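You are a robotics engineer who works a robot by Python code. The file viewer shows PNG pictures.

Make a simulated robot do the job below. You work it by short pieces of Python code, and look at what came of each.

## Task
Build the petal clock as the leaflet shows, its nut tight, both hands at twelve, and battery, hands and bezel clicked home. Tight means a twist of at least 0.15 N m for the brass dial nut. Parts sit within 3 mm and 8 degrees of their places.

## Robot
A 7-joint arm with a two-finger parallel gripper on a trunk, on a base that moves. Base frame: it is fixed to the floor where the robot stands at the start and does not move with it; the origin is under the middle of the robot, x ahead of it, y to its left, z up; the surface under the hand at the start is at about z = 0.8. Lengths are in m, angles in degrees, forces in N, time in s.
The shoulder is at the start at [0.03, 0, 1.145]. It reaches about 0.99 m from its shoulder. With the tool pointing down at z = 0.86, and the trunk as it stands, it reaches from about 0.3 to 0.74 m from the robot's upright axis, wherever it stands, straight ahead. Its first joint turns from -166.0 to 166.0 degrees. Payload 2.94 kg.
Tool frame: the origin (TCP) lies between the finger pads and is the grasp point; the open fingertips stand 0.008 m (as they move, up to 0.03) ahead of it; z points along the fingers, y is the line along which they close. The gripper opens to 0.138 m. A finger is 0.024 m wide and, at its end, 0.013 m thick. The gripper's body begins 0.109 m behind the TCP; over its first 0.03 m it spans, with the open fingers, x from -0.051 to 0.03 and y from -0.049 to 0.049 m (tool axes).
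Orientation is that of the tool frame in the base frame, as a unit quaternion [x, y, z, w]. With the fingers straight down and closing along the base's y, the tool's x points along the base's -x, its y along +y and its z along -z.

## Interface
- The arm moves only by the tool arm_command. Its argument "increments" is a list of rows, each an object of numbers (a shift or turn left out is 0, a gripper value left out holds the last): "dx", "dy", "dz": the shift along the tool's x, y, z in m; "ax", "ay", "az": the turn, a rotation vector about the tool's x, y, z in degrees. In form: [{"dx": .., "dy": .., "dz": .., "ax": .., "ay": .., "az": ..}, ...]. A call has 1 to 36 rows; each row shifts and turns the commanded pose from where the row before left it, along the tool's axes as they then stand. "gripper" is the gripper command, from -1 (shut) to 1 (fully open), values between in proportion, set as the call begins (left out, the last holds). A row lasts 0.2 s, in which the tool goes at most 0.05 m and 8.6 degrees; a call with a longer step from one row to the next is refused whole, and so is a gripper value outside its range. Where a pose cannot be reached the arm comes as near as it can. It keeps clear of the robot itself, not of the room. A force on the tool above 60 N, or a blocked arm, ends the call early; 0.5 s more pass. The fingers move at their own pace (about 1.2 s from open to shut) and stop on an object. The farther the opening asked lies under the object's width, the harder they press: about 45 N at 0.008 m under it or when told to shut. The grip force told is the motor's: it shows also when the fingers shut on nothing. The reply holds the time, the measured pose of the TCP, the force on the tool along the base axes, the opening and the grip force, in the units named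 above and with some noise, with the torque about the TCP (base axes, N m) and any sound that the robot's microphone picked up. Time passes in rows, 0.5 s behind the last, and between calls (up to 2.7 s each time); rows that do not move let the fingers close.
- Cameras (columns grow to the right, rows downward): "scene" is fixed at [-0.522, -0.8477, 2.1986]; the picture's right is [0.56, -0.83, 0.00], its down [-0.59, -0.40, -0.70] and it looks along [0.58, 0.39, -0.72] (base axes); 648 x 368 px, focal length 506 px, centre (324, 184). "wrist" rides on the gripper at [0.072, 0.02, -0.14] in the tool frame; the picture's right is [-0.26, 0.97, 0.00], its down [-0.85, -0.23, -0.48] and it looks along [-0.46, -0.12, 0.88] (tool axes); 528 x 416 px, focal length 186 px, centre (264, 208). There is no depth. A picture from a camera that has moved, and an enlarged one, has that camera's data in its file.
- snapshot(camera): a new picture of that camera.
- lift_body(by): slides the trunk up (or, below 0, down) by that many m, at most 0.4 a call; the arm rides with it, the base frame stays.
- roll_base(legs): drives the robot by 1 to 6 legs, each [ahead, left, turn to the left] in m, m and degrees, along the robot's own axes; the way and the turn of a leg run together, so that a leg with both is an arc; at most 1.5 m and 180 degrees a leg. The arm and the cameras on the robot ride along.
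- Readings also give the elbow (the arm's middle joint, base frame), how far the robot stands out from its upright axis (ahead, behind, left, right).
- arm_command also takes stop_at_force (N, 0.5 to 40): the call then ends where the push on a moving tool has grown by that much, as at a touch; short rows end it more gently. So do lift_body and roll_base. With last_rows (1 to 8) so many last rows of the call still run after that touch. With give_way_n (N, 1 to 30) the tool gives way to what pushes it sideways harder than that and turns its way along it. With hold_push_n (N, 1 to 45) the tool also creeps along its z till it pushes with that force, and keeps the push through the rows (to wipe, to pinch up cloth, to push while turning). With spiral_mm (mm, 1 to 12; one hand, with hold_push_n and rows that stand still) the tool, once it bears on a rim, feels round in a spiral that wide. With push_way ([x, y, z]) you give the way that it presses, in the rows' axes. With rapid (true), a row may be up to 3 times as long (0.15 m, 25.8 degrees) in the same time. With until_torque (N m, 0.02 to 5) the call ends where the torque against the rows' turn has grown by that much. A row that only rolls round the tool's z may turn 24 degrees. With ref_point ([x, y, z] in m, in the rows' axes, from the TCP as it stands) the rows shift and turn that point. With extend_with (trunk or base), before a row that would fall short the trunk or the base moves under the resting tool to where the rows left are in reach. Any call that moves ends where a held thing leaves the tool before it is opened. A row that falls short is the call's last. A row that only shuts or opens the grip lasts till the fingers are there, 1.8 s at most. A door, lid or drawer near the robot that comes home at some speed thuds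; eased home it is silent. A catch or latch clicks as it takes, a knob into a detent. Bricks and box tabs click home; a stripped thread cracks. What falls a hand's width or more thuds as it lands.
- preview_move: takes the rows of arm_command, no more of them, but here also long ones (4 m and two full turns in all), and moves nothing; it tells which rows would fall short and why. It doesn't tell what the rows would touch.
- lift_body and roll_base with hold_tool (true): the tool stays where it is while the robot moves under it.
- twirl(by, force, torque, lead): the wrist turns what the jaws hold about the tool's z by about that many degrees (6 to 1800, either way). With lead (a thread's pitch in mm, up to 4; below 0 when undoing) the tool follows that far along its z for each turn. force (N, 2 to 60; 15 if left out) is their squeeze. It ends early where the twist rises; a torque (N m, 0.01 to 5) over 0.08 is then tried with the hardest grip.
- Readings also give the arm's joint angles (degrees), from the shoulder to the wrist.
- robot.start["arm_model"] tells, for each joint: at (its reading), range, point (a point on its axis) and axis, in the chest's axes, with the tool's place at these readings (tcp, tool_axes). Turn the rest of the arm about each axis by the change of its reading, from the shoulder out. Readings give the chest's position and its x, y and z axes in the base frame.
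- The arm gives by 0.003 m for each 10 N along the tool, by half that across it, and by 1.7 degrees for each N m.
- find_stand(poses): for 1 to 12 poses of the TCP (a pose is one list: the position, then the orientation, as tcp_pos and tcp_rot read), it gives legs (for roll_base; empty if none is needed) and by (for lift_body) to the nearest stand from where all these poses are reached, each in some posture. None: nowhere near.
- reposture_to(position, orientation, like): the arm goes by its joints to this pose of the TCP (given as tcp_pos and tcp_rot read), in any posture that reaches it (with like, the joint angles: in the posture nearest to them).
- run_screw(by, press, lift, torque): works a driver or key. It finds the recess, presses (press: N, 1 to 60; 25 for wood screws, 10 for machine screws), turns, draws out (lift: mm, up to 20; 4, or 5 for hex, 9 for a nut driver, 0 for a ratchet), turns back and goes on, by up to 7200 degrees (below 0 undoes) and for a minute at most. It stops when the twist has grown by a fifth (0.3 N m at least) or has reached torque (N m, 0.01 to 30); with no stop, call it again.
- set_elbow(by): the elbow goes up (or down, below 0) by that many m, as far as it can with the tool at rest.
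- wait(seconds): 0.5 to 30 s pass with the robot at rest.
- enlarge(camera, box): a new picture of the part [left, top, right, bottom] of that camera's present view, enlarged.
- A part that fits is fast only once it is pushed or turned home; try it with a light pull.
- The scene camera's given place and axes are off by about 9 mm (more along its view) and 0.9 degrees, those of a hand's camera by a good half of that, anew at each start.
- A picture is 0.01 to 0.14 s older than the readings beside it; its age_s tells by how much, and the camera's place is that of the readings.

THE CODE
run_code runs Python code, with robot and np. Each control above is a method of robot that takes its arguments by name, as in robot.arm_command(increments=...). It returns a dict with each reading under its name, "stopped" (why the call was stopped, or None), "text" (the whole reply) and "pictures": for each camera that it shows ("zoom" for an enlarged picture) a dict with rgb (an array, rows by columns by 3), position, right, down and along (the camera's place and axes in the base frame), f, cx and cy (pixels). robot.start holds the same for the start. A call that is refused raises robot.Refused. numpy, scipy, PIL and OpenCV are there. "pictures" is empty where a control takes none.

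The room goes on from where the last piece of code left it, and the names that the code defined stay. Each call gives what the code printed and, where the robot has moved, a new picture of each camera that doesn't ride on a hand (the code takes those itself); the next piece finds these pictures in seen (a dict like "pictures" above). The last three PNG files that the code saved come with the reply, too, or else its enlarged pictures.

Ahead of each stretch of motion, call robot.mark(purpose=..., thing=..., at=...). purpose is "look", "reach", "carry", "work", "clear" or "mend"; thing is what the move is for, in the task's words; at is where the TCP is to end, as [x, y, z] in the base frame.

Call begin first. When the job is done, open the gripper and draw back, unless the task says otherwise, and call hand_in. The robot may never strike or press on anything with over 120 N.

Request:
begin()

```text
The code runs in /workdir/runs/start0.
t: 0.0
tcp_pos: [0.3198, -0.146, 1.1078]
tcp_rot: [0.001, 1.0, 0.0, 0.0]
ft_force: [-0.8, -0.3, -0.4]
torque: [0.01, 0.03, -0.04]
opening: 0.138
gripper_force: 0.1
joint angles: [18.4, -6.1, -7.9, 122.7, -0.9, 63.4, -25.7]
elbow: [0.0244, -0.0021, 1.5033]
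trunk travel left (down, up): [-0.365, 0.088]
robot x, y, heading: [-0.0003, -0.0018, -0.1]
stands out: [0.371, 0.283, 0.283, 0.283]
chest position: [-0.0008, 0.0003, 1.1457]
chest axes: [[1.0, 0.0, 0.0], [0.0, 1.0, 0.0], [0.0, 0.0, 1.0]]
at 0 s; pictures: scene
```

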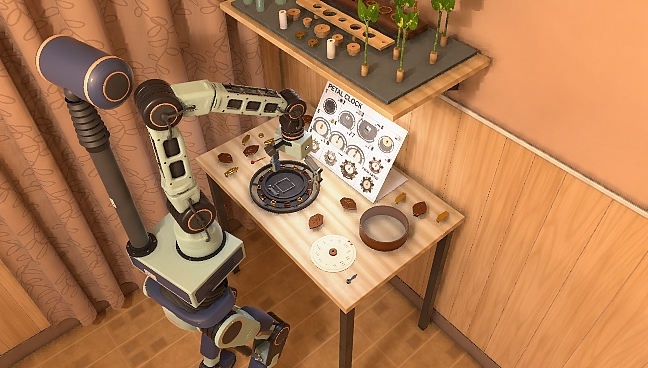

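```python
from PIL import Image
import json
print({k:(v if k!='pictures' else list(v)) for k,v in robot.start.items()})
def save(p,name,scale=1):
    im=Image.fromarray(np.asarray(p['rgb']).astype('uint8'))
    if scale!=1: im=im.resize((int(im.width*scale),int(im.height*scale)),Image.LANCZOS)
    im.save(name); return name
r=robot.enlarge(camera='scene',box=[300,75,415,205]); p=r['pictures']['zoom']; print(r['text']); print(p['rgb'].shape); save(p,'leaf.png')
r=robot.enlarge(camera='scene',box=[190,105,340,225]); p=r['pictures']['zoom']; save(p,'l.png')
r=robot.snapshot(camera='wrist'); p=r['pictures']['wrist']; save(p,'w.png',2); print({k:v for k,v in p.items() if k!='rgb'})
```

```text
{'stopped': None, 'text': 't: 0.0\ntcp_pos: [0.3198, -0.146, 1.1078]\ntcp_rot: [0.001, 1.0, 0.0, 0.0]\nft_force: [-0.8, -0.3, -0.4]\ntorque: [0.01, 0.03, -0.04]\nopening: 0.138\ngripper_force: 0.1\njoint angles: [18.4, -6.1, -7.9, 122.7, -0.9, 63.4, -25.7]\nelbow: [0.0244, -0.0021, 1.5033]\ntrunk travel left (down, up): [-0.365, 0.088]\nrobot x, y, heading: [-0.0003, -0.0018, -0.1]\nstands out: [0.371, 0.283, 0.283, 0.283]\nchest position: [-0.0008, 0.0003, 1.1457]\nchest axes: [[1.0, 0.0, 0.0], [0.0, 1.0, 0.0], [0.0, 0.0, 1.0]]', 't': 0.0, 'tcp_pos': [0.3198, -0.146, 1.1078], 'tcp_rot': [0.001, 1.0, 0.0, 0.0], 'ft_force': [-0.8, -0.3, -0.4], 'torque': [0.01, 0.03, -0.04], 'opening': 0.138, 'gripper_force': 0.1, 'joint angles': [18.4, -6.1, -7.9, 122.7, -0.9, 63.4, -25.7], 'elbow': [0.0244, -0.0021, 1.5033], 'trunk travel left (down, up)': [-0.365, 0.088], 'robot x, y, heading': [-0.0003, -0.0018, -0.1], 'stands out': [0.371, 0.283, 0.283, 0.283], 'chest position': [-0.0008, 0.0003, 1.1457], 'chest axes': [[1.0, 0.0, 0.0], [0.0, 1.0, 0.0], [0.0, 0.0, 1.0]], 'pictures': ['scene', 'wrist'],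 'arm_model': {'at': [18.36, -6.11, -7.85, 122.65, -0.93, 63.41, -25.75], 'range': [[-164.0, 164.0], [-84.0, 118.0], [-147.0, 147.0], [2.0, 147.0], [-164.0, 164.0], [-115.0, 115.0], [-172.0, 172.0]], 'point': [[0.03, 0.0, -0.14], [0.03, 0.0, 0.0], [0.0191, 0.0036, 0.1074], [0.0241, -0.003, 0.3616], [0.1279, -0.0536, 0.342], [0.3196, -0.1461, 0.2354], [0.3196, -0.1461, 0.1654]], 'axis': [[0.0, 0.0, -1.0], [0.315, 0.9491, 0.0], [-0.101, 0.0335, 0.9943], [0.4409, 0.8974, 0.0145], [0.8054, -0.3885, -0.4477], [0.4345, 0.9007, 0.0001], [0.0, 0.0001, -1.0]], 'slides': [False, False, False, False, False, False, False], 'tcp': [0.3196, -0.1461, -0.0366], 'tool_axes': [[-1.0, 0.0, 0.0], [0.0, 1.0, 0.0001], [0.0, 0.0001, -1.0]]}}
2.83 times; it has an f, cx and cy of its own
(368, 648, 3)
{'position': array([ 0.2468, -0.1278,  1.249 ]), 'right': array([0.2625, 0.965 , 0.0016]), 'down': array([ 0.8483, -0.2316,  0.4763]), 'along': array([ 0.46  , -0.1237, -0.8793]), 'f': 186.2, 'cx': 264.0, 'cy': 208.0, 'age_s': 0.036}
at 0 s; pictures: leaf.png, l.png, w.png
```

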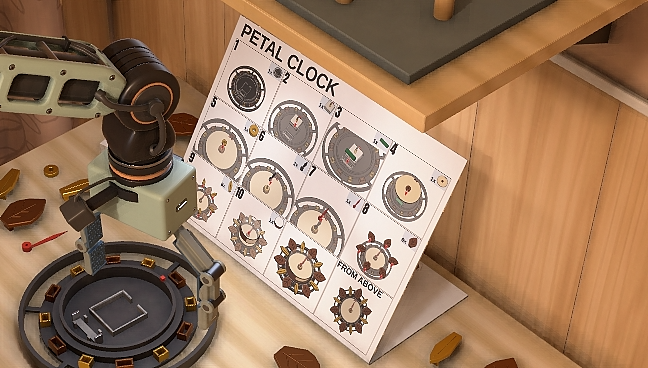

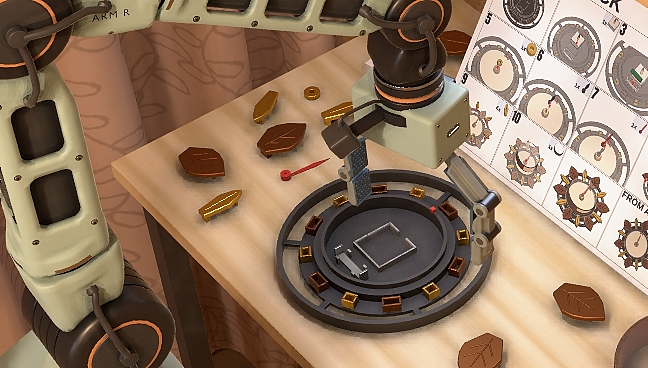

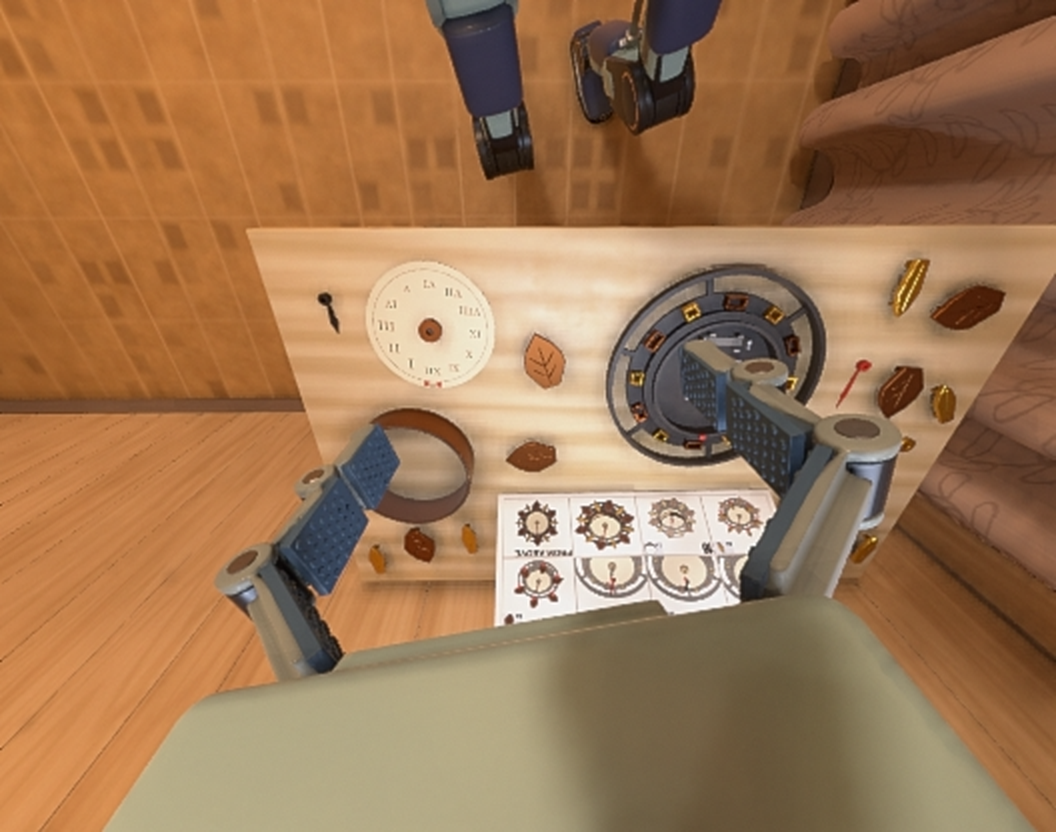

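```python
def zoom(cam,box,name=None,scale=1):
    r=robot.enlarge(camera=cam,box=[float(b) for b in box]); p=r['pictures']['zoom']
    if name: save(p,name,scale)
    return p
p=zoom('scene',[305,80,413,141],'a.png',2)
p=zoom('scene',[300,110,408,171],'b.png',2)
p=zoom('scene',[300,142,408,203],'c.png',2)
```

```text
at 0 s; pictures: a.png, b.png, c.png
```

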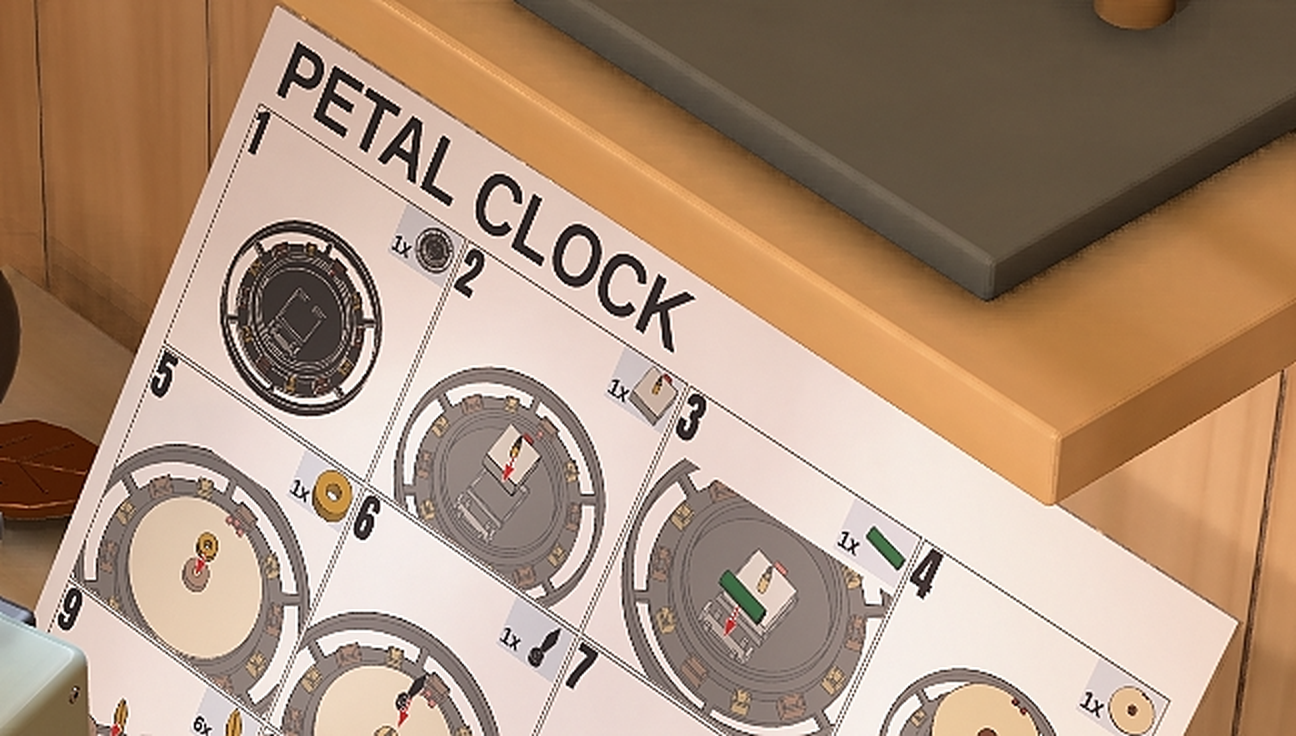

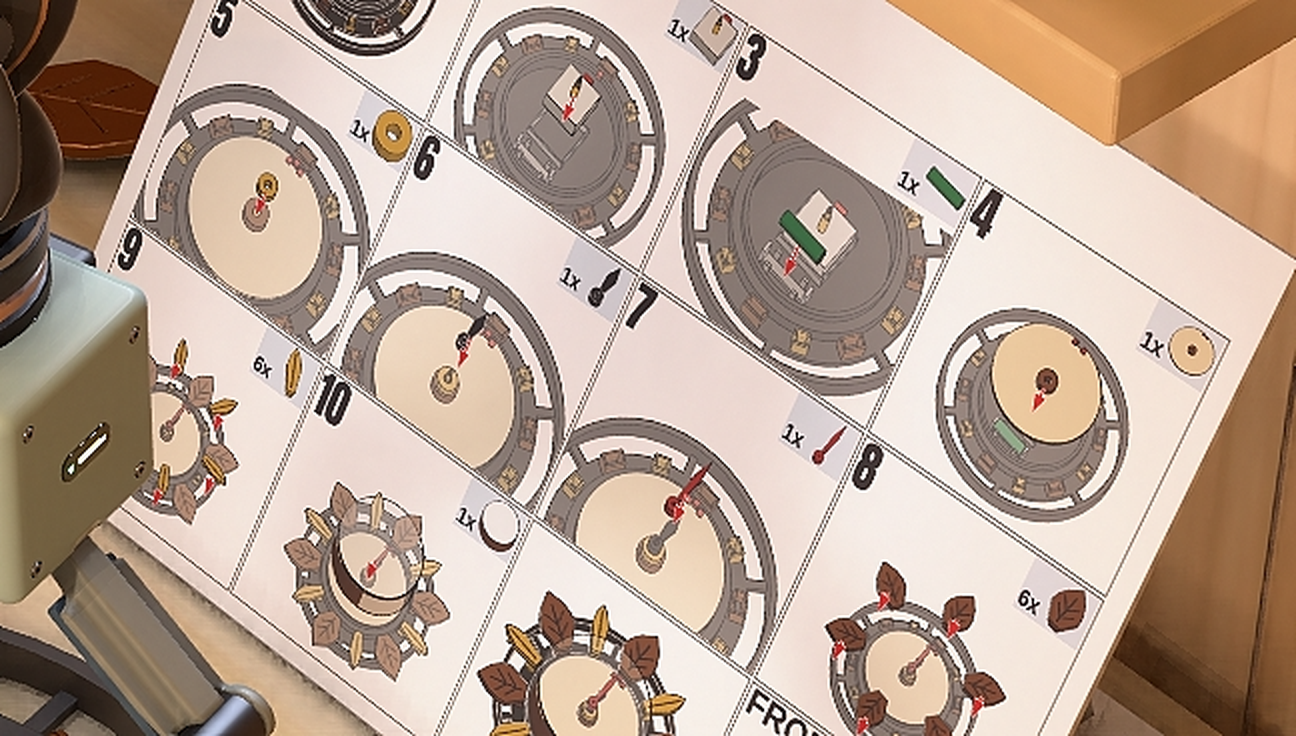

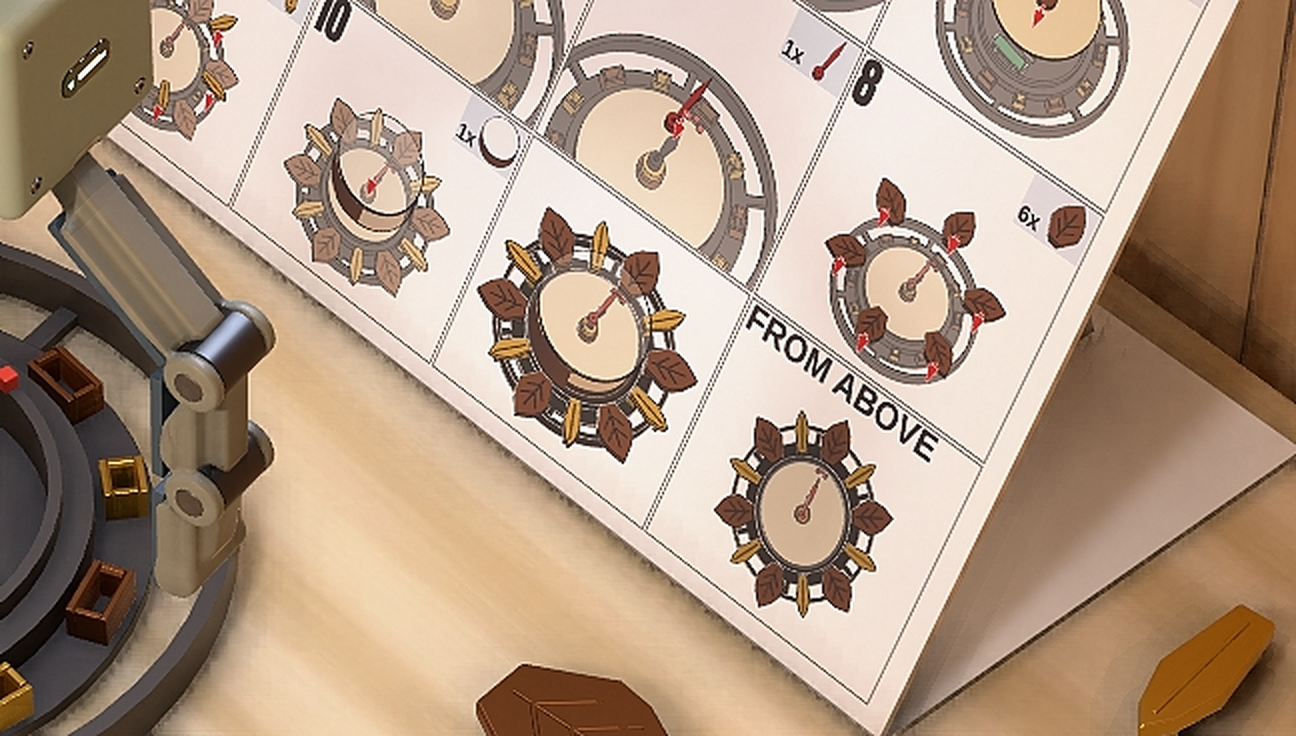

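```python
p=zoom('scene',[200,115,308,176],'a.png',2)
p=zoom('scene',[232,155,340,216],'b.png',2)
p=zoom('scene',[300,185,470,290],'c.png',2)
```

```text
at 0 s; pictures: a.png, b.png, c.png
```

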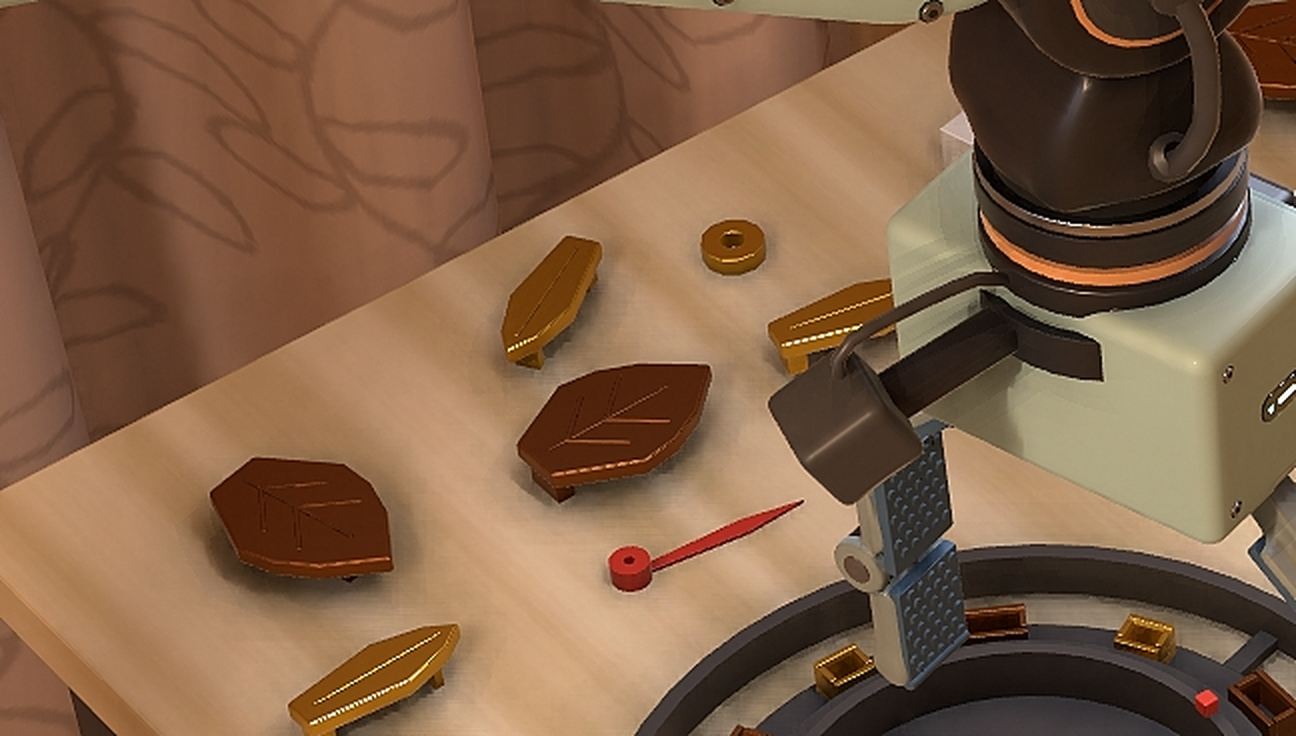

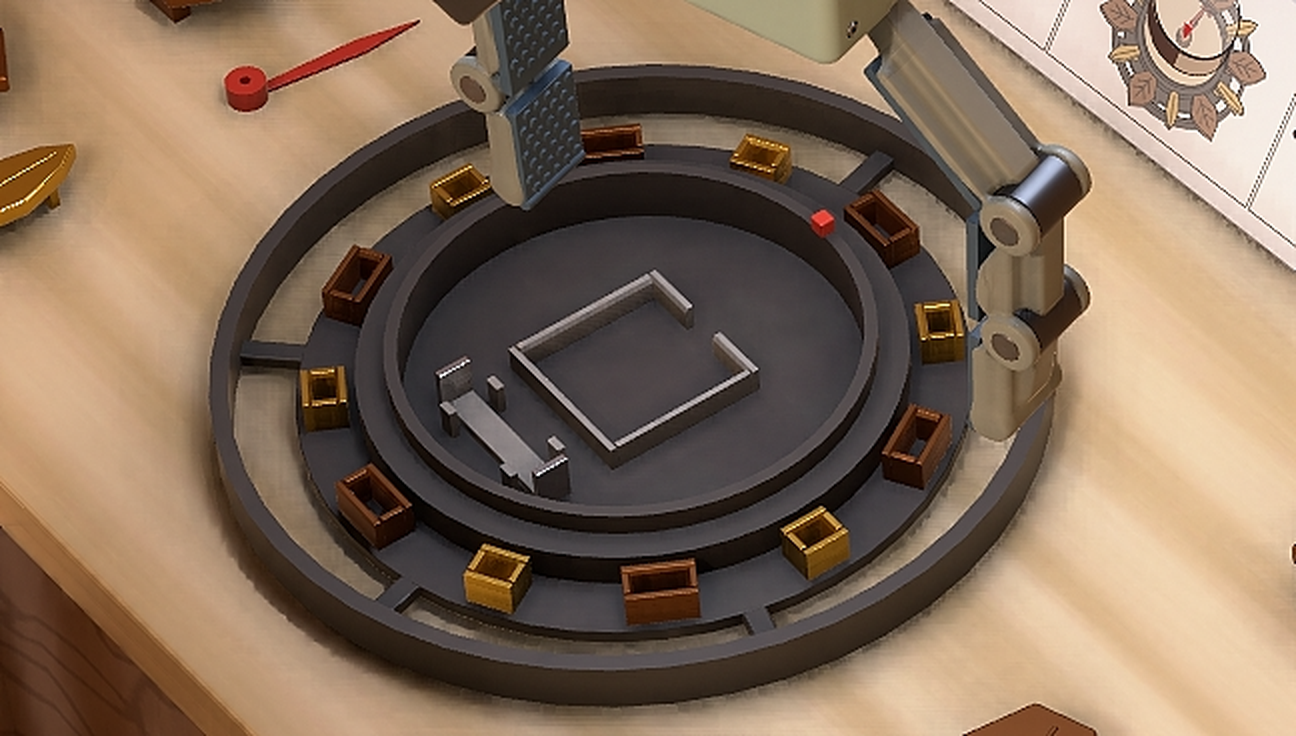

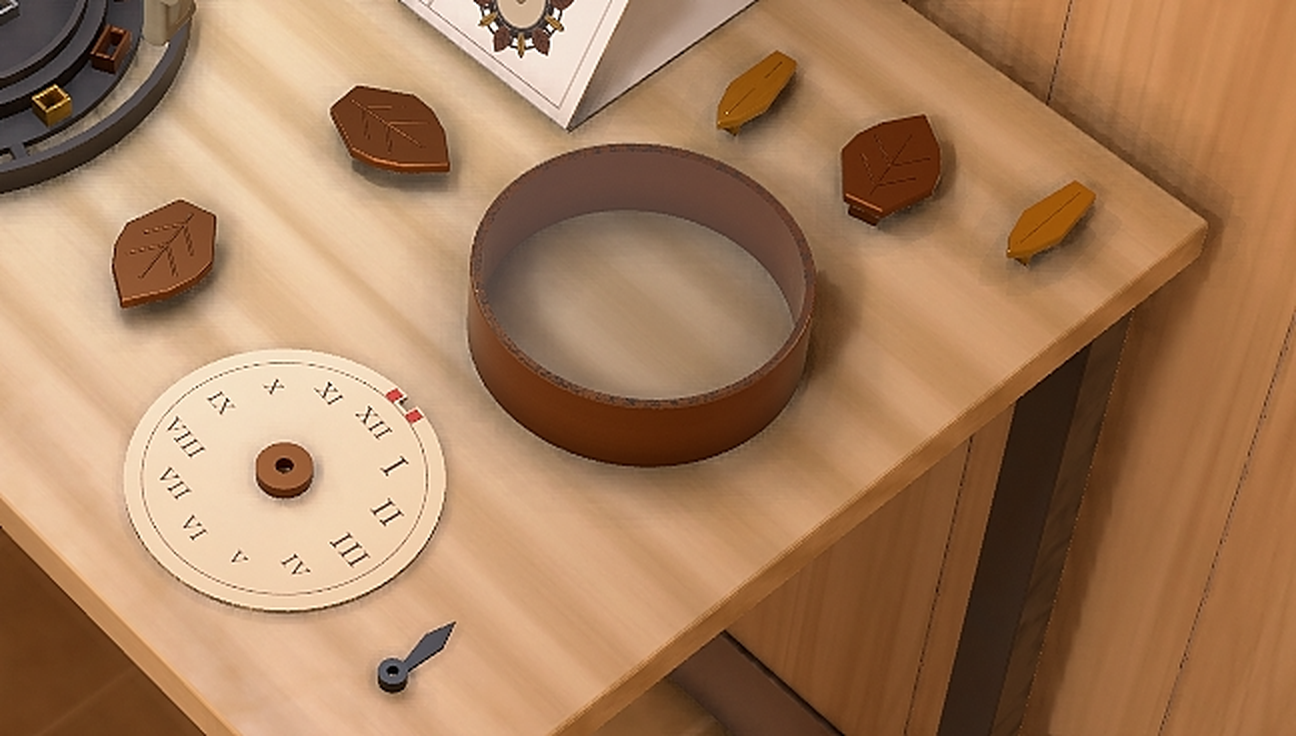

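```python
p=zoom('wrist',[290,115,420,245],'a.png',2); print(p['rgb'].shape)
p=zoom('wrist',[400,110,528,300],'b.png',2)
p=zoom('wrist',[130,110,300,300],'c.png',2)
```

```text
(416, 528, 3)
at 0 s; pictures: a.png, b.png, c.png
```

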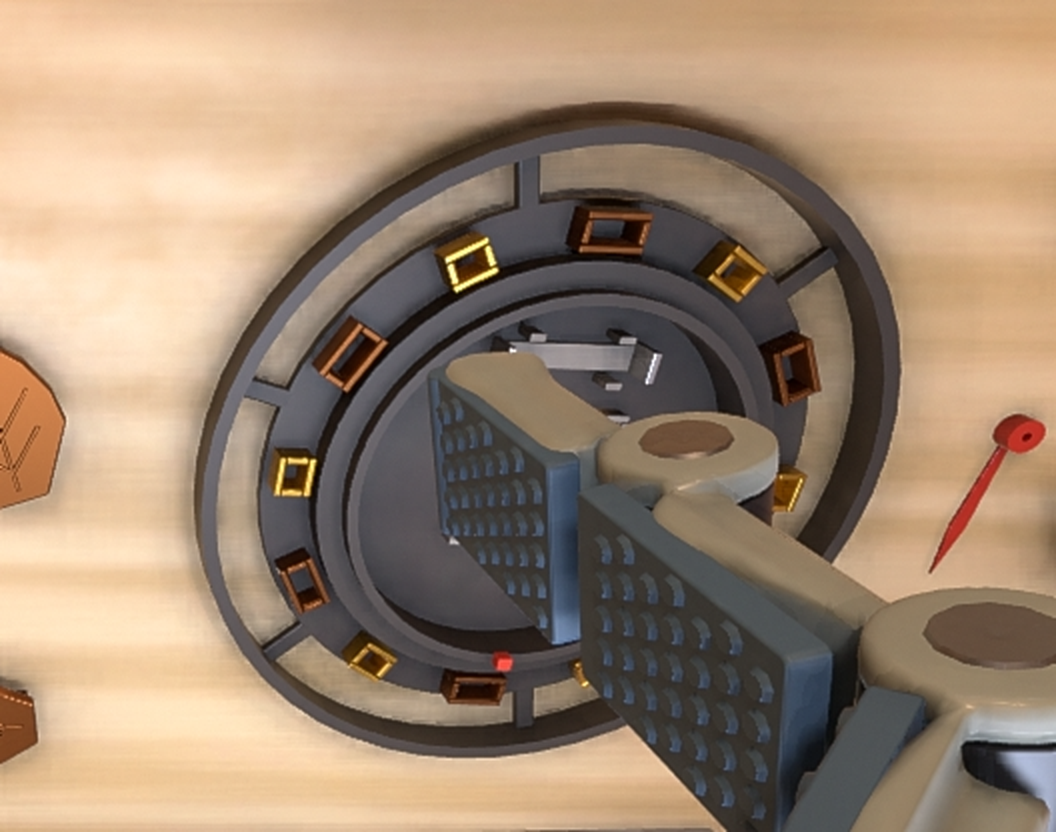

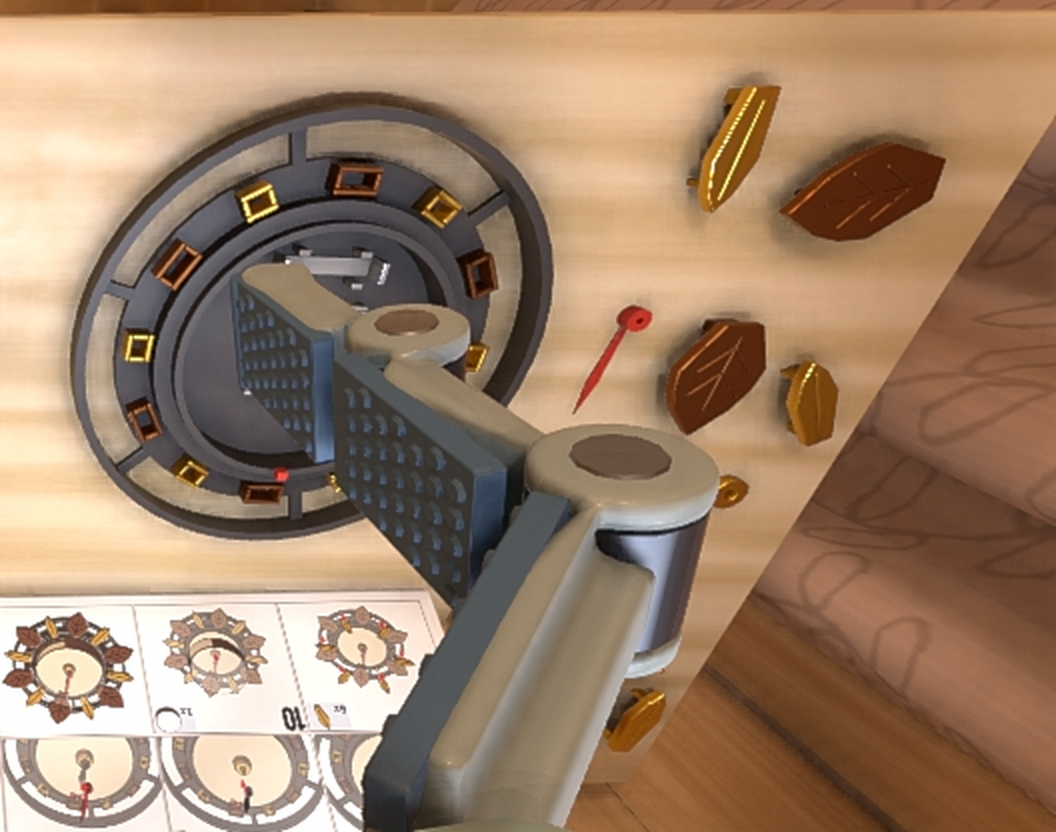

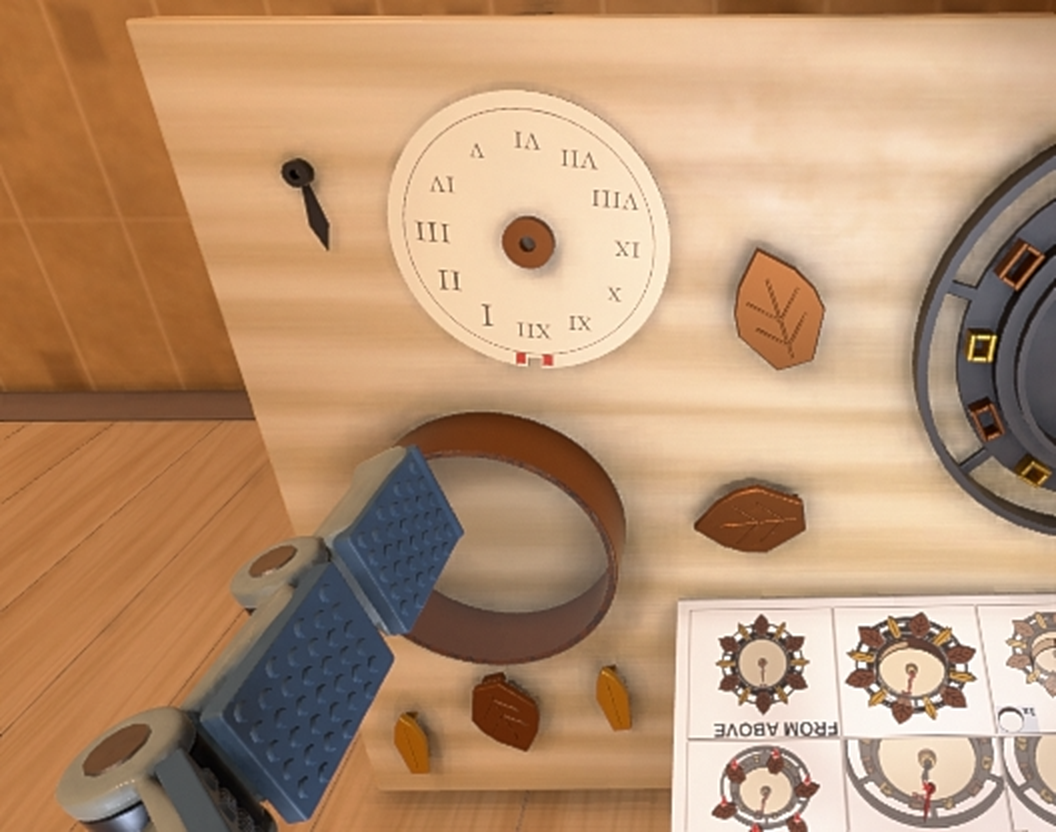

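```python
from scipy.spatial.transform import Rotation as Rot
from scipy.optimize import least_squares
import cv2
np.set_printoptions(precision=4,suppress=True,linewidth=160)
def ray(p,u,v):
    d=np.array(p['along'])+np.array(p['right'])*(u-p['cx'])/p['f']+np.array(p['down'])*(v-p['cy'])/p['f']
    return np.array(p['position'],float),d/np.linalg.norm(d)
def onz(p,u,v,z):
    o,d=ray(p,u,v); return o+d*(z-o[2])/d[2]
def proj(p,X):
    X=np.asarray(X,float)-np.array(p['position']); w=X@np.array(p['along'])
    return np.stack([p['cx']+p['f']*(X@np.array(p['right']))/w,p['cy']+p['f']*(X@np.array(p['down']))/w],-1)
def tri(rays):
    A=np.zeros((3,3));b=np.zeros(3)
    for o,d in rays:
        M=np.eye(3)-np.outer(d,d);A+=M;b+=M@o
    X=np.linalg.solve(A,b)
    return X,[float(np.linalg.norm(np.cross(X-o,d))) for o,d in rays]
S_a=zoom('scene',[200,115,308,176]); S_b=zoom('scene',[232,155,340,216]); S_c=zoom('scene',[300,185,470,290])
W_a=zoom('wrist',[290,115,420,245]); W_b=zoom('wrist',[400,110,528,300]); W_c=zoom('wrist',[130,110,300,300])
for p in (S_a,S_b,S_c,W_a,W_b,W_c): print({k:v for k,v in p.items() if k!='rgb'})
def T(*a): return tri([ray(p,u/2,v/2) for p,u,v in a])
print('red pin',T((S_b,822,219),(W_a,503,661)))
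print('min hub',T((S_a,629,560),(W_a,1026,435)))
print('min tip',T((S_a,803,501),(W_a,931,572)))
print('dial hub',T((S_c,284,464),(W_c,528,242)))
print('hour hub',T((S_c,392,670),(W_c,295,172)))
print('hour tip',T((S_c,456,622),(W_c,329,249)))
print('nut',T((S_a,732,239),(W_b,732,491)))
print('corner',T((S_c,1208,218),(W_c,380,789)))
print('leaflet corner',T((S_c,568,128),(W_c,679,600)))
```

```text
{'position': array([-0.522 , -0.8477,  2.1986]), 'right': array([ 0.5645, -0.8254,  0.    ]), 'down': array([-0.5905, -0.4038, -0.6987]), 'along': array([ 0.5767,  0.3944, -0.7154]), 'f': 3033.2, 'cx': 744.0, 'cy': 415.0, 'age_s': 0.064}
{'position': array([-0.522 , -0.8477,  2.1986]), 'right': array([ 0.5645, -0.8254,  0.    ]), 'down': array([-0.5905, -0.4038, -0.6987]), 'along': array([ 0.5767,  0.3944, -0.7154]), 'f': 3033.2, 'cx': 552.0, 'cy': 175.0, 'age_s': 0.064}
{'position': array([-0.522 , -0.8477,  2.1986]), 'right': array([ 0.5645, -0.8254,  0.    ]), 'down': array([-0.5905, -0.4038, -0.6987]), 'along': array([ 0.5767,  0.3944, -0.7154]), 'f': 1771.8, 'cx': 110.2, 'cy': -3.5, 'age_s': 0.064}
{'position': array([ 0.2468, -0.1278,  1.249 ]), 'right': array([0.2625, 0.965 , 0.0016]), 'down': array([ 0.8483, -0.2316,  0.4763]), 'along': array([ 0.46  , -0.1237, -0.8793]), 'f': 595.8, 'cx': -27.2, 'cy': 297.6, 'age_s': 0.036}
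{'position': array([ 0.2468, -0.1278,  1.249 ]), 'right': array([0.2625, 0.965 , 0.0016]), 'down': array([ 0.8483, -0.2316,  0.4763]), 'along': array([ 0.46  , -0.1237, -0.8793]), 'f': 407.7, 'cx': -50.0, 'cy': 214.6, 'age_s': 0.036}
{'position': array([ 0.2468, -0.1278,  1.249 ]), 'right': array([0.2625, 0.965 , 0.0016]), 'down': array([ 0.8483, -0.2316,  0.4763]), 'along': array([ 0.46  , -0.1237, -0.8793]), 'f': 407.7, 'cx': 371.3, 'cy': 214.6, 'age_s': 0.036}
red pin (array([0.6063, 0.0456, 0.7795]), [0.0103995961179841, 0.01039959611798383])
min hub (array([0.4255, 0.1113, 0.9599]), [0.0008234369393361674, 0.0008234369393361442])
min tip (array([ 0.2648, -0.1107,  1.2226]), [0.0024825580646465283, 0.0024825580646464216])
dial hub (array([ 0.3451, -0.2808,  0.8022]), [0.010965203902125548, 0.010965203902125631])
hour hub (array([ 0.2765, -0.3871,  0.8008]), [0.010411045426211867, 0.010411045426212016])
hour tip (array([ 0.3208, -0.3954,  0.7916]), [0.010579949684075779, 0.010579949684075638])
nut (array([0.6185, 0.2522, 0.8712]), [0.012922503343934147, 0.012922503343934227])
corner (array([ 0.7632, -0.5912,  0.7812]), [0.010512413531480035, 0.010512413531480275])
leaflet corner (array([ 0.6319, -0.2794,  0.7785]), [0.009873585392422468, 0.0098735853924223])
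at 0 s; pictures: 017_zoom.png, 018_zoom.png, 019_zoom.png
```

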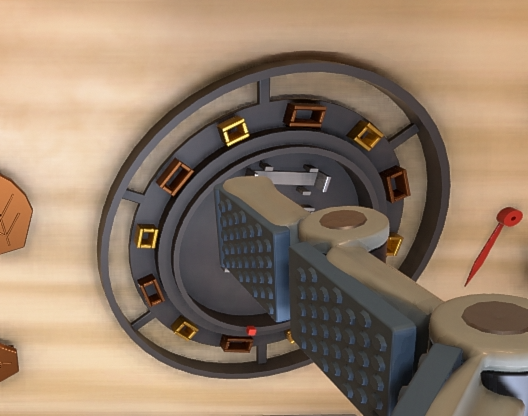

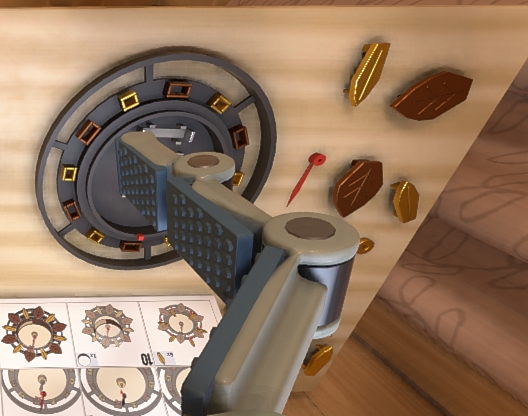

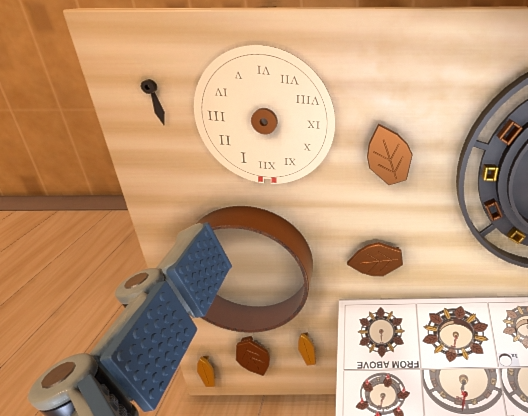

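```python
S0=robot.start['pictures']['scene']; W0=robot.start['pictures']['wrist']
def onx(p,u,v,x):
    o,d=ray(p,u,v); return o+d*(x-o[0])/d[0]
for nm,uv in dict(c1=(196,158),c2=(346,308),c3=(466,216),mov=(280,129),leaf=(306,120)).items(): print(nm,onz(S0,*uv,0.8))
for xw in (0.76,0.8,0.84):
    B=onx(S0,492,58,xw); print(xw,'shelf back',B,'front',onz(S0,388,108,B[2]),onz(S0,222,3,B[2]))
def ortho(ps,x0,x1,y0,y1,z,res=0.0005,grid=0.05,name=None):
    # top view: up = +x, left = +y
    xs=np.arange(x1,x0,-res); ys=np.arange(y1,y0,-res)
    X,Y=np.meshgrid(xs,ys,indexing='ij'); P=np.stack([X,Y,np.full_like(X,z)],-1)
    out=np.zeros(X.shape+(3,),np.uint8)
    for p in (ps if isinstance(ps,list) else [ps]):
        uv=proj(p,P).astype(np.float32)-0.5; im=np.asarray(p['rgb']).astype(np.uint8)
        w=cv2.remap(im,uv[...,0],uv[...,1],cv2.INTER_CUBIC)
        m=(uv[...,0]>=0)&(uv[...,0]<=im.shape[1]-1)&(uv[...,1]>=0)&(uv[...,1]<=im.shape[0]-1)
        out[m]=w[m]
    if grid:
        out=np.ascontiguousarray(out); ov=out.copy()
        for gx in np.arange(np.ceil(x0/grid)*grid,x1,grid):
            r=int(round((x1-gx)/res)); cv2.line(ov,(0,r),(out.shape[1],r),(0,255,255),1); cv2.putText(out,'%.3f'%gx,(2,r-2),0,0.4,(255,255,255),1); cv2.putText(ov,'%.3f'%gx,(2,r-2),0,0.4,(255,255,255),1)
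        for gy in np.arange(np.ceil(y0/grid)*grid,y1,grid):
            c=int(round((y1-gy)/res)); cv2.line(ov,(c,0),(c,out.shape[0]),(0,255,255),1); cv2.putText(out,'%.3f'%gy,(c+2,12),0,0.4,(255,255,255),1); cv2.putText(ov,'%.3f'%gy,(c+2,12),0,0.4,(255,255,255),1)
        out=cv2.addWeighted(out,0.7,ov,0.3,0)
    if name: Image.fromarray(out).save(name)
    return out
_=ortho([W0,W_b,W_c,W_a],0.2,0.85,-0.62,0.5,0.8,res=0.0008,name='a.png')
_=ortho([S0,S_a,S_b,S_c],0.2,0.85,-0.62,0.5,0.8,res=0.0008,name='b.png')
```

```text
c1 [0.4334 0.4371 0.8   ]
c2 [ 0.1978 -0.4385  0.8   ]
c3 [ 0.7629 -0.5955  0.8   ]
mov [0.7726 0.2683 0.8   ]
leaf [0.8865 0.2118 0.8   ]
0.76 shelf back [ 0.76   -0.5372  1.4374] front [ 0.3971 -0.4104  1.4374] [0.5812 0.3068 1.4374]
0.8 shelf back [ 0.8    -0.5276  1.4136] front [ 0.4258 -0.3968  1.4136] [0.6157 0.3428 1.4136]
0.84 shelf back [ 0.84   -0.5179  1.3898] front [ 0.4545 -0.3831  1.3898] [0.6501 0.3788 1.3898]
at 0 s; pictures: a.png, b.png
```

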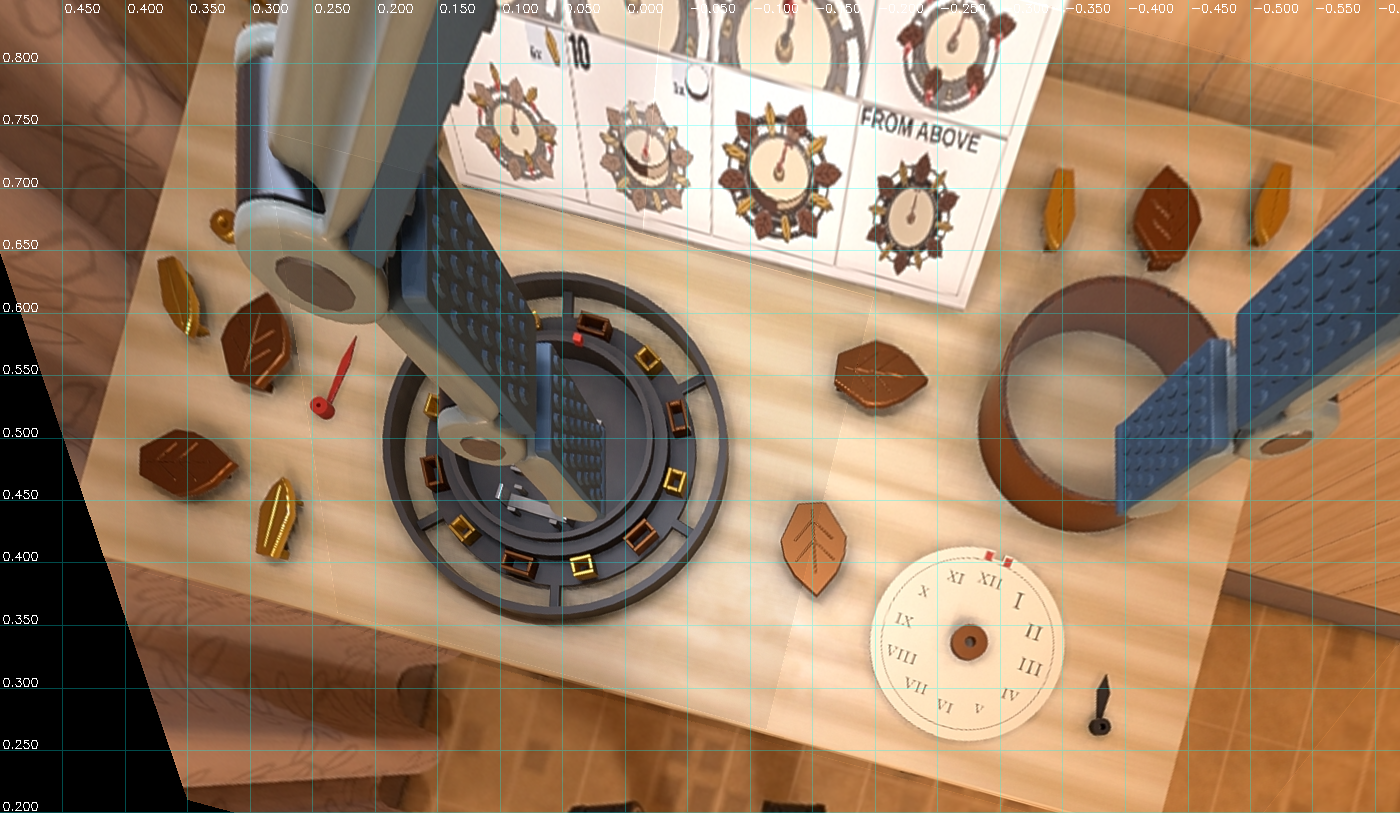

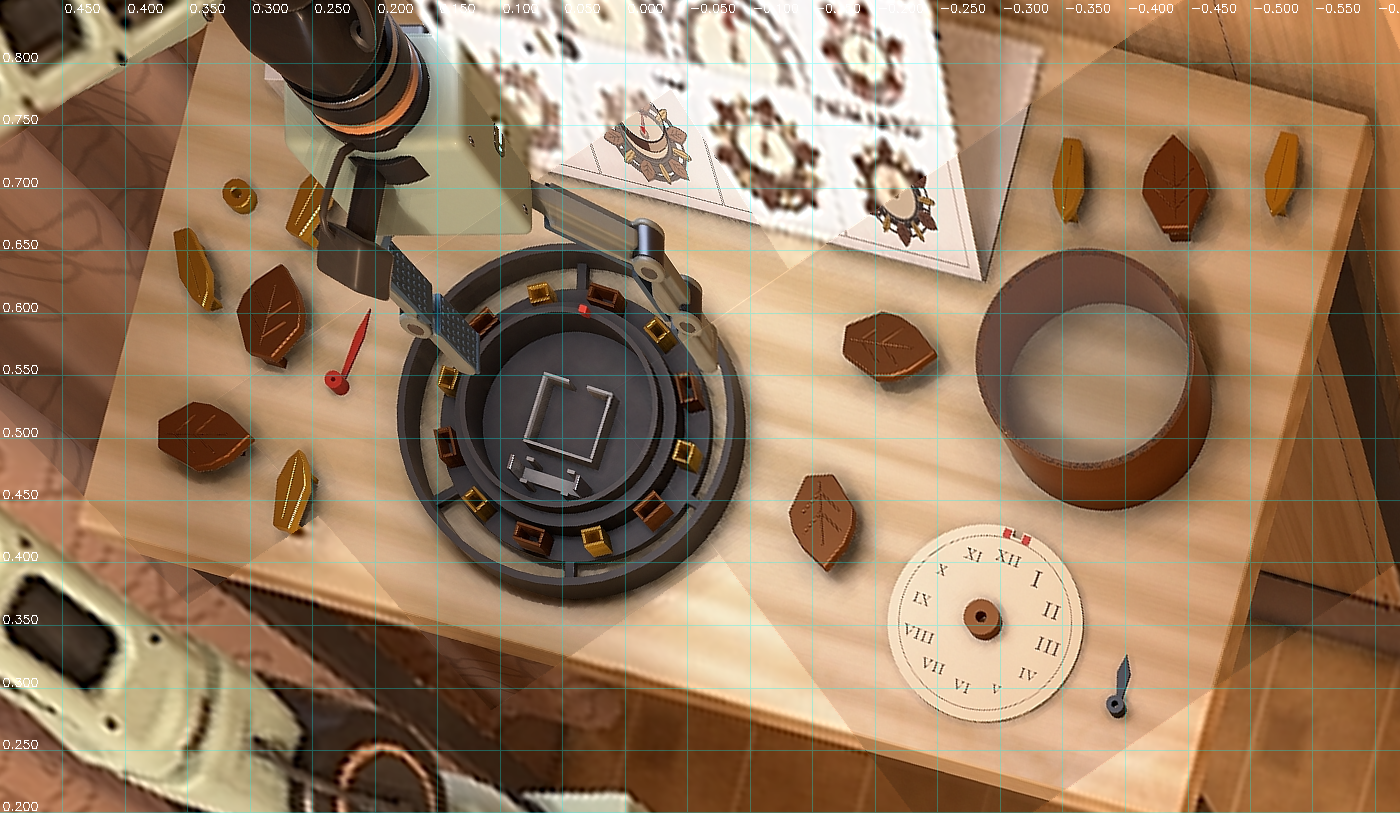

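```python
p=zoom('scene',[350,200,420,255],'a.png',2)
p=zoom('wrist',[170,195,250,270],'b.png',2)
p=zoom('scene',[255,95,330,150],'c.png',2)
```

```text
at 0 s; pictures: a.png, b.png, c.png
```

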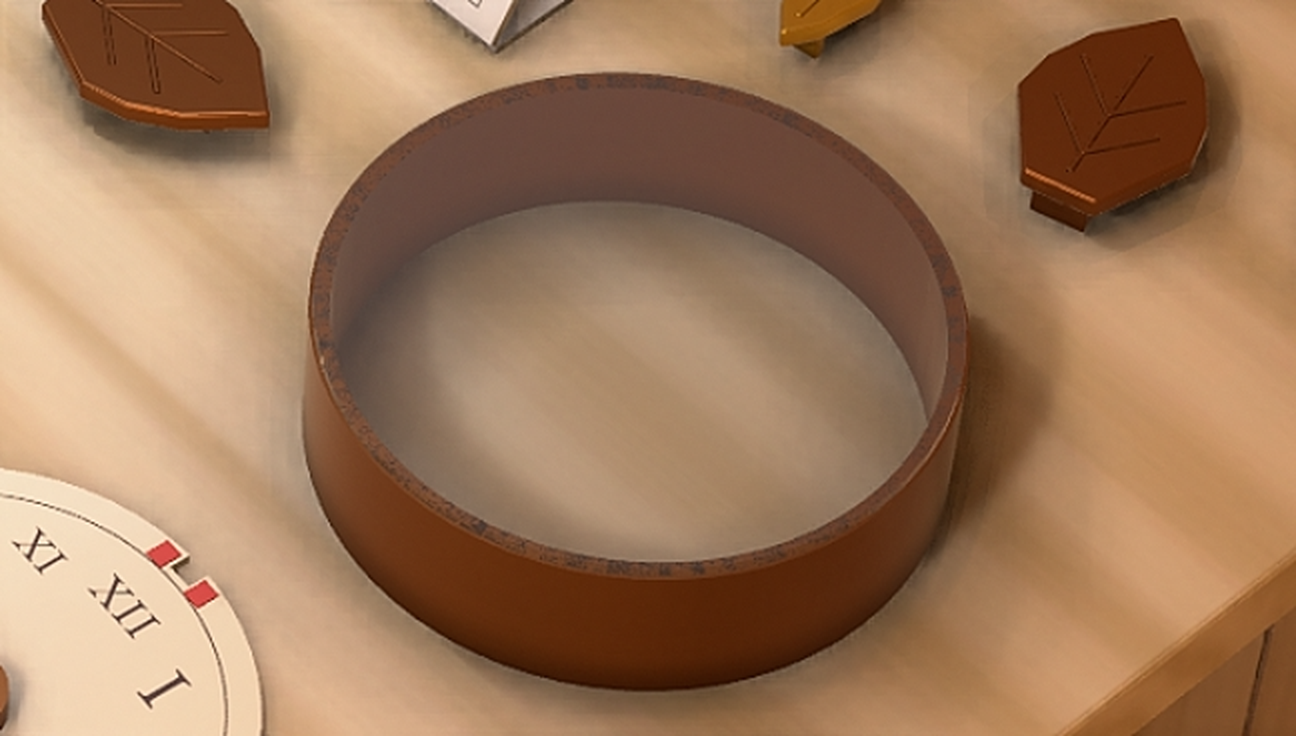

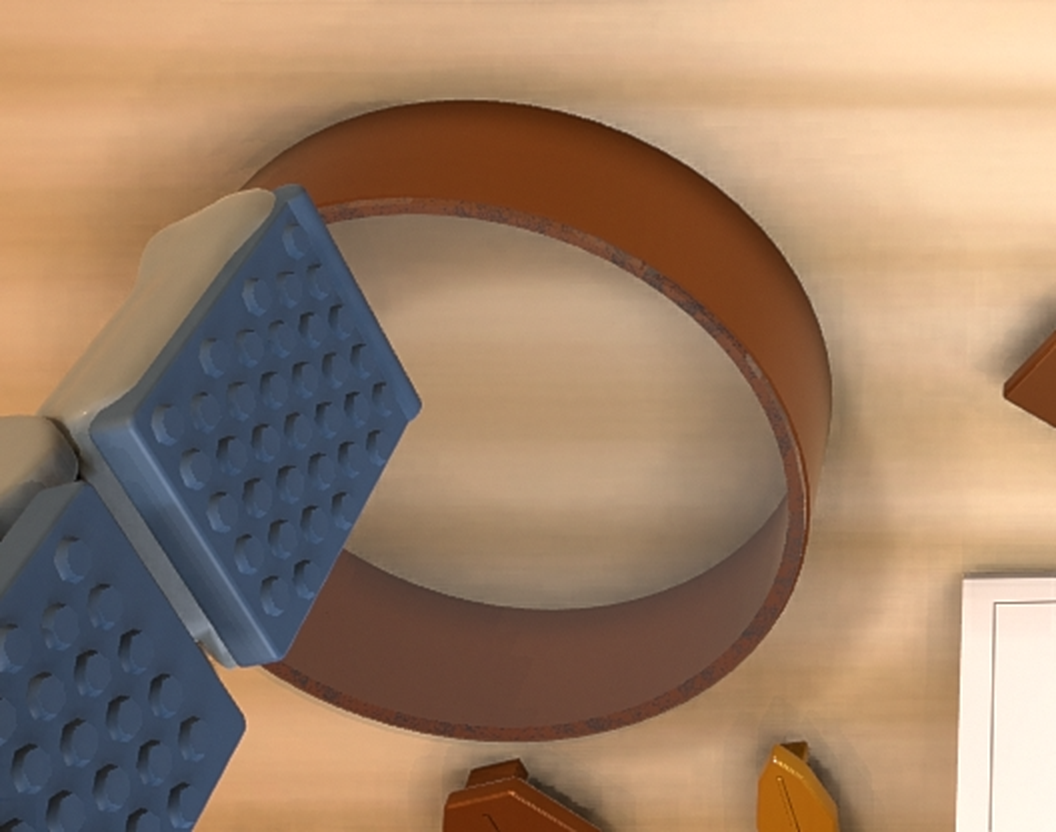

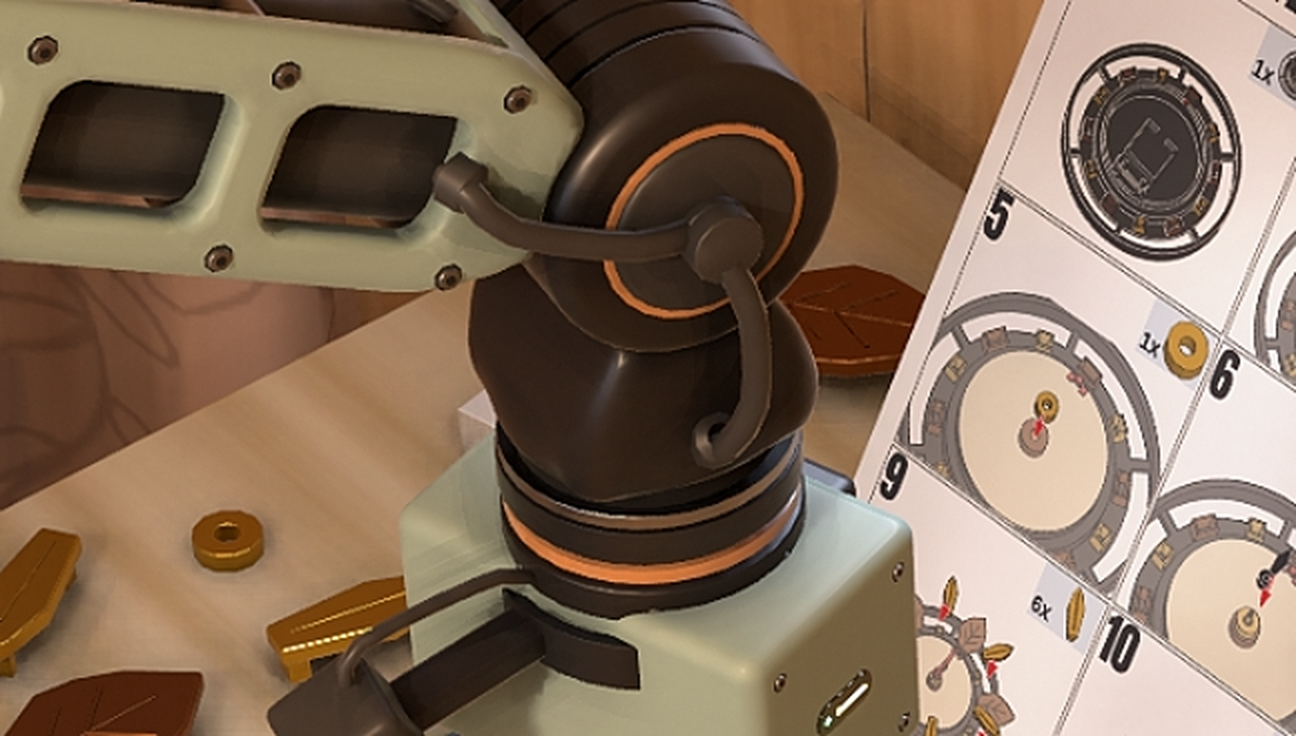

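```python
def Rdown(yaw=0,tilt=0,roll=0):
    # yaw: heading of the tool's -x ; tilt>0: fingers lean forward (along heading)
    return Rot.from_euler('z',yaw,degrees=True)*Rot.from_euler('y',-tilt,degrees=True)*Rot.from_euler('x',roll,degrees=True)*Rot.from_quat([0,1,0,0])
def pose(x,y,z,yaw=0,tilt=0): return [x,y,z]+list(Rdown(yaw,tilt).as_quat())
sets={'mov':[pose(0.76,0.26,0.82,-15)],
 'mov+case':[pose(0.76,0.26,0.82,-15),pose(0.495,0.055,0.83,-15)],
 'farleaf':[pose(0.86,0.2,0.82,-15)],
 'left all':[pose(0.86,0.2,0.82,-15),pose(0.8,0.33,0.82,-15),pose(0.4,0.08,0.83,-15),pose(0.335,-0.275,0.82,-15),pose(0.27,-0.38,0.82,-15)],
 'right':[pose(0.68,-0.52,0.82,-15),pose(0.4,0.08,0.83,-15)],
 'all':[pose(0.86,0.2,0.82,-15),pose(0.8,0.33,0.82,-15),pose(0.4,0.08,0.83,-15),pose(0.335,-0.275,0.82,-15),pose(0.68,-0.52,0.82,-15)]}
for k,v in sets.items():
    try: print(k,robot.find_stand(poses=v)['text'])
    except Exception as e: print(k,e)
p=zoom('scene',[110,180,330,368],'a.png',2)
p=zoom('wrist',[190,0,380,130],'b.png',2)
```

```text
mov legs: [[0.15, 0.225, 0.0]]
by: 0.0
mov+case legs: [[0.15, 0.15, 0.0]]
by: 0.0
farleaf legs: [[0.375, 0.075, 0.0]]
by: -0.3
left all legs: [[0.3, 0.075, 0.0], [0.0, 0.0, -30.0]]
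by: -0.3
right legs: [[0.3, -0.075, 0.0]]
by: -0.3
all legs: [[0.3, -0.075, 0.0]]
by: -0.3
at 0 s; pictures: scene, a.png, b.png
```

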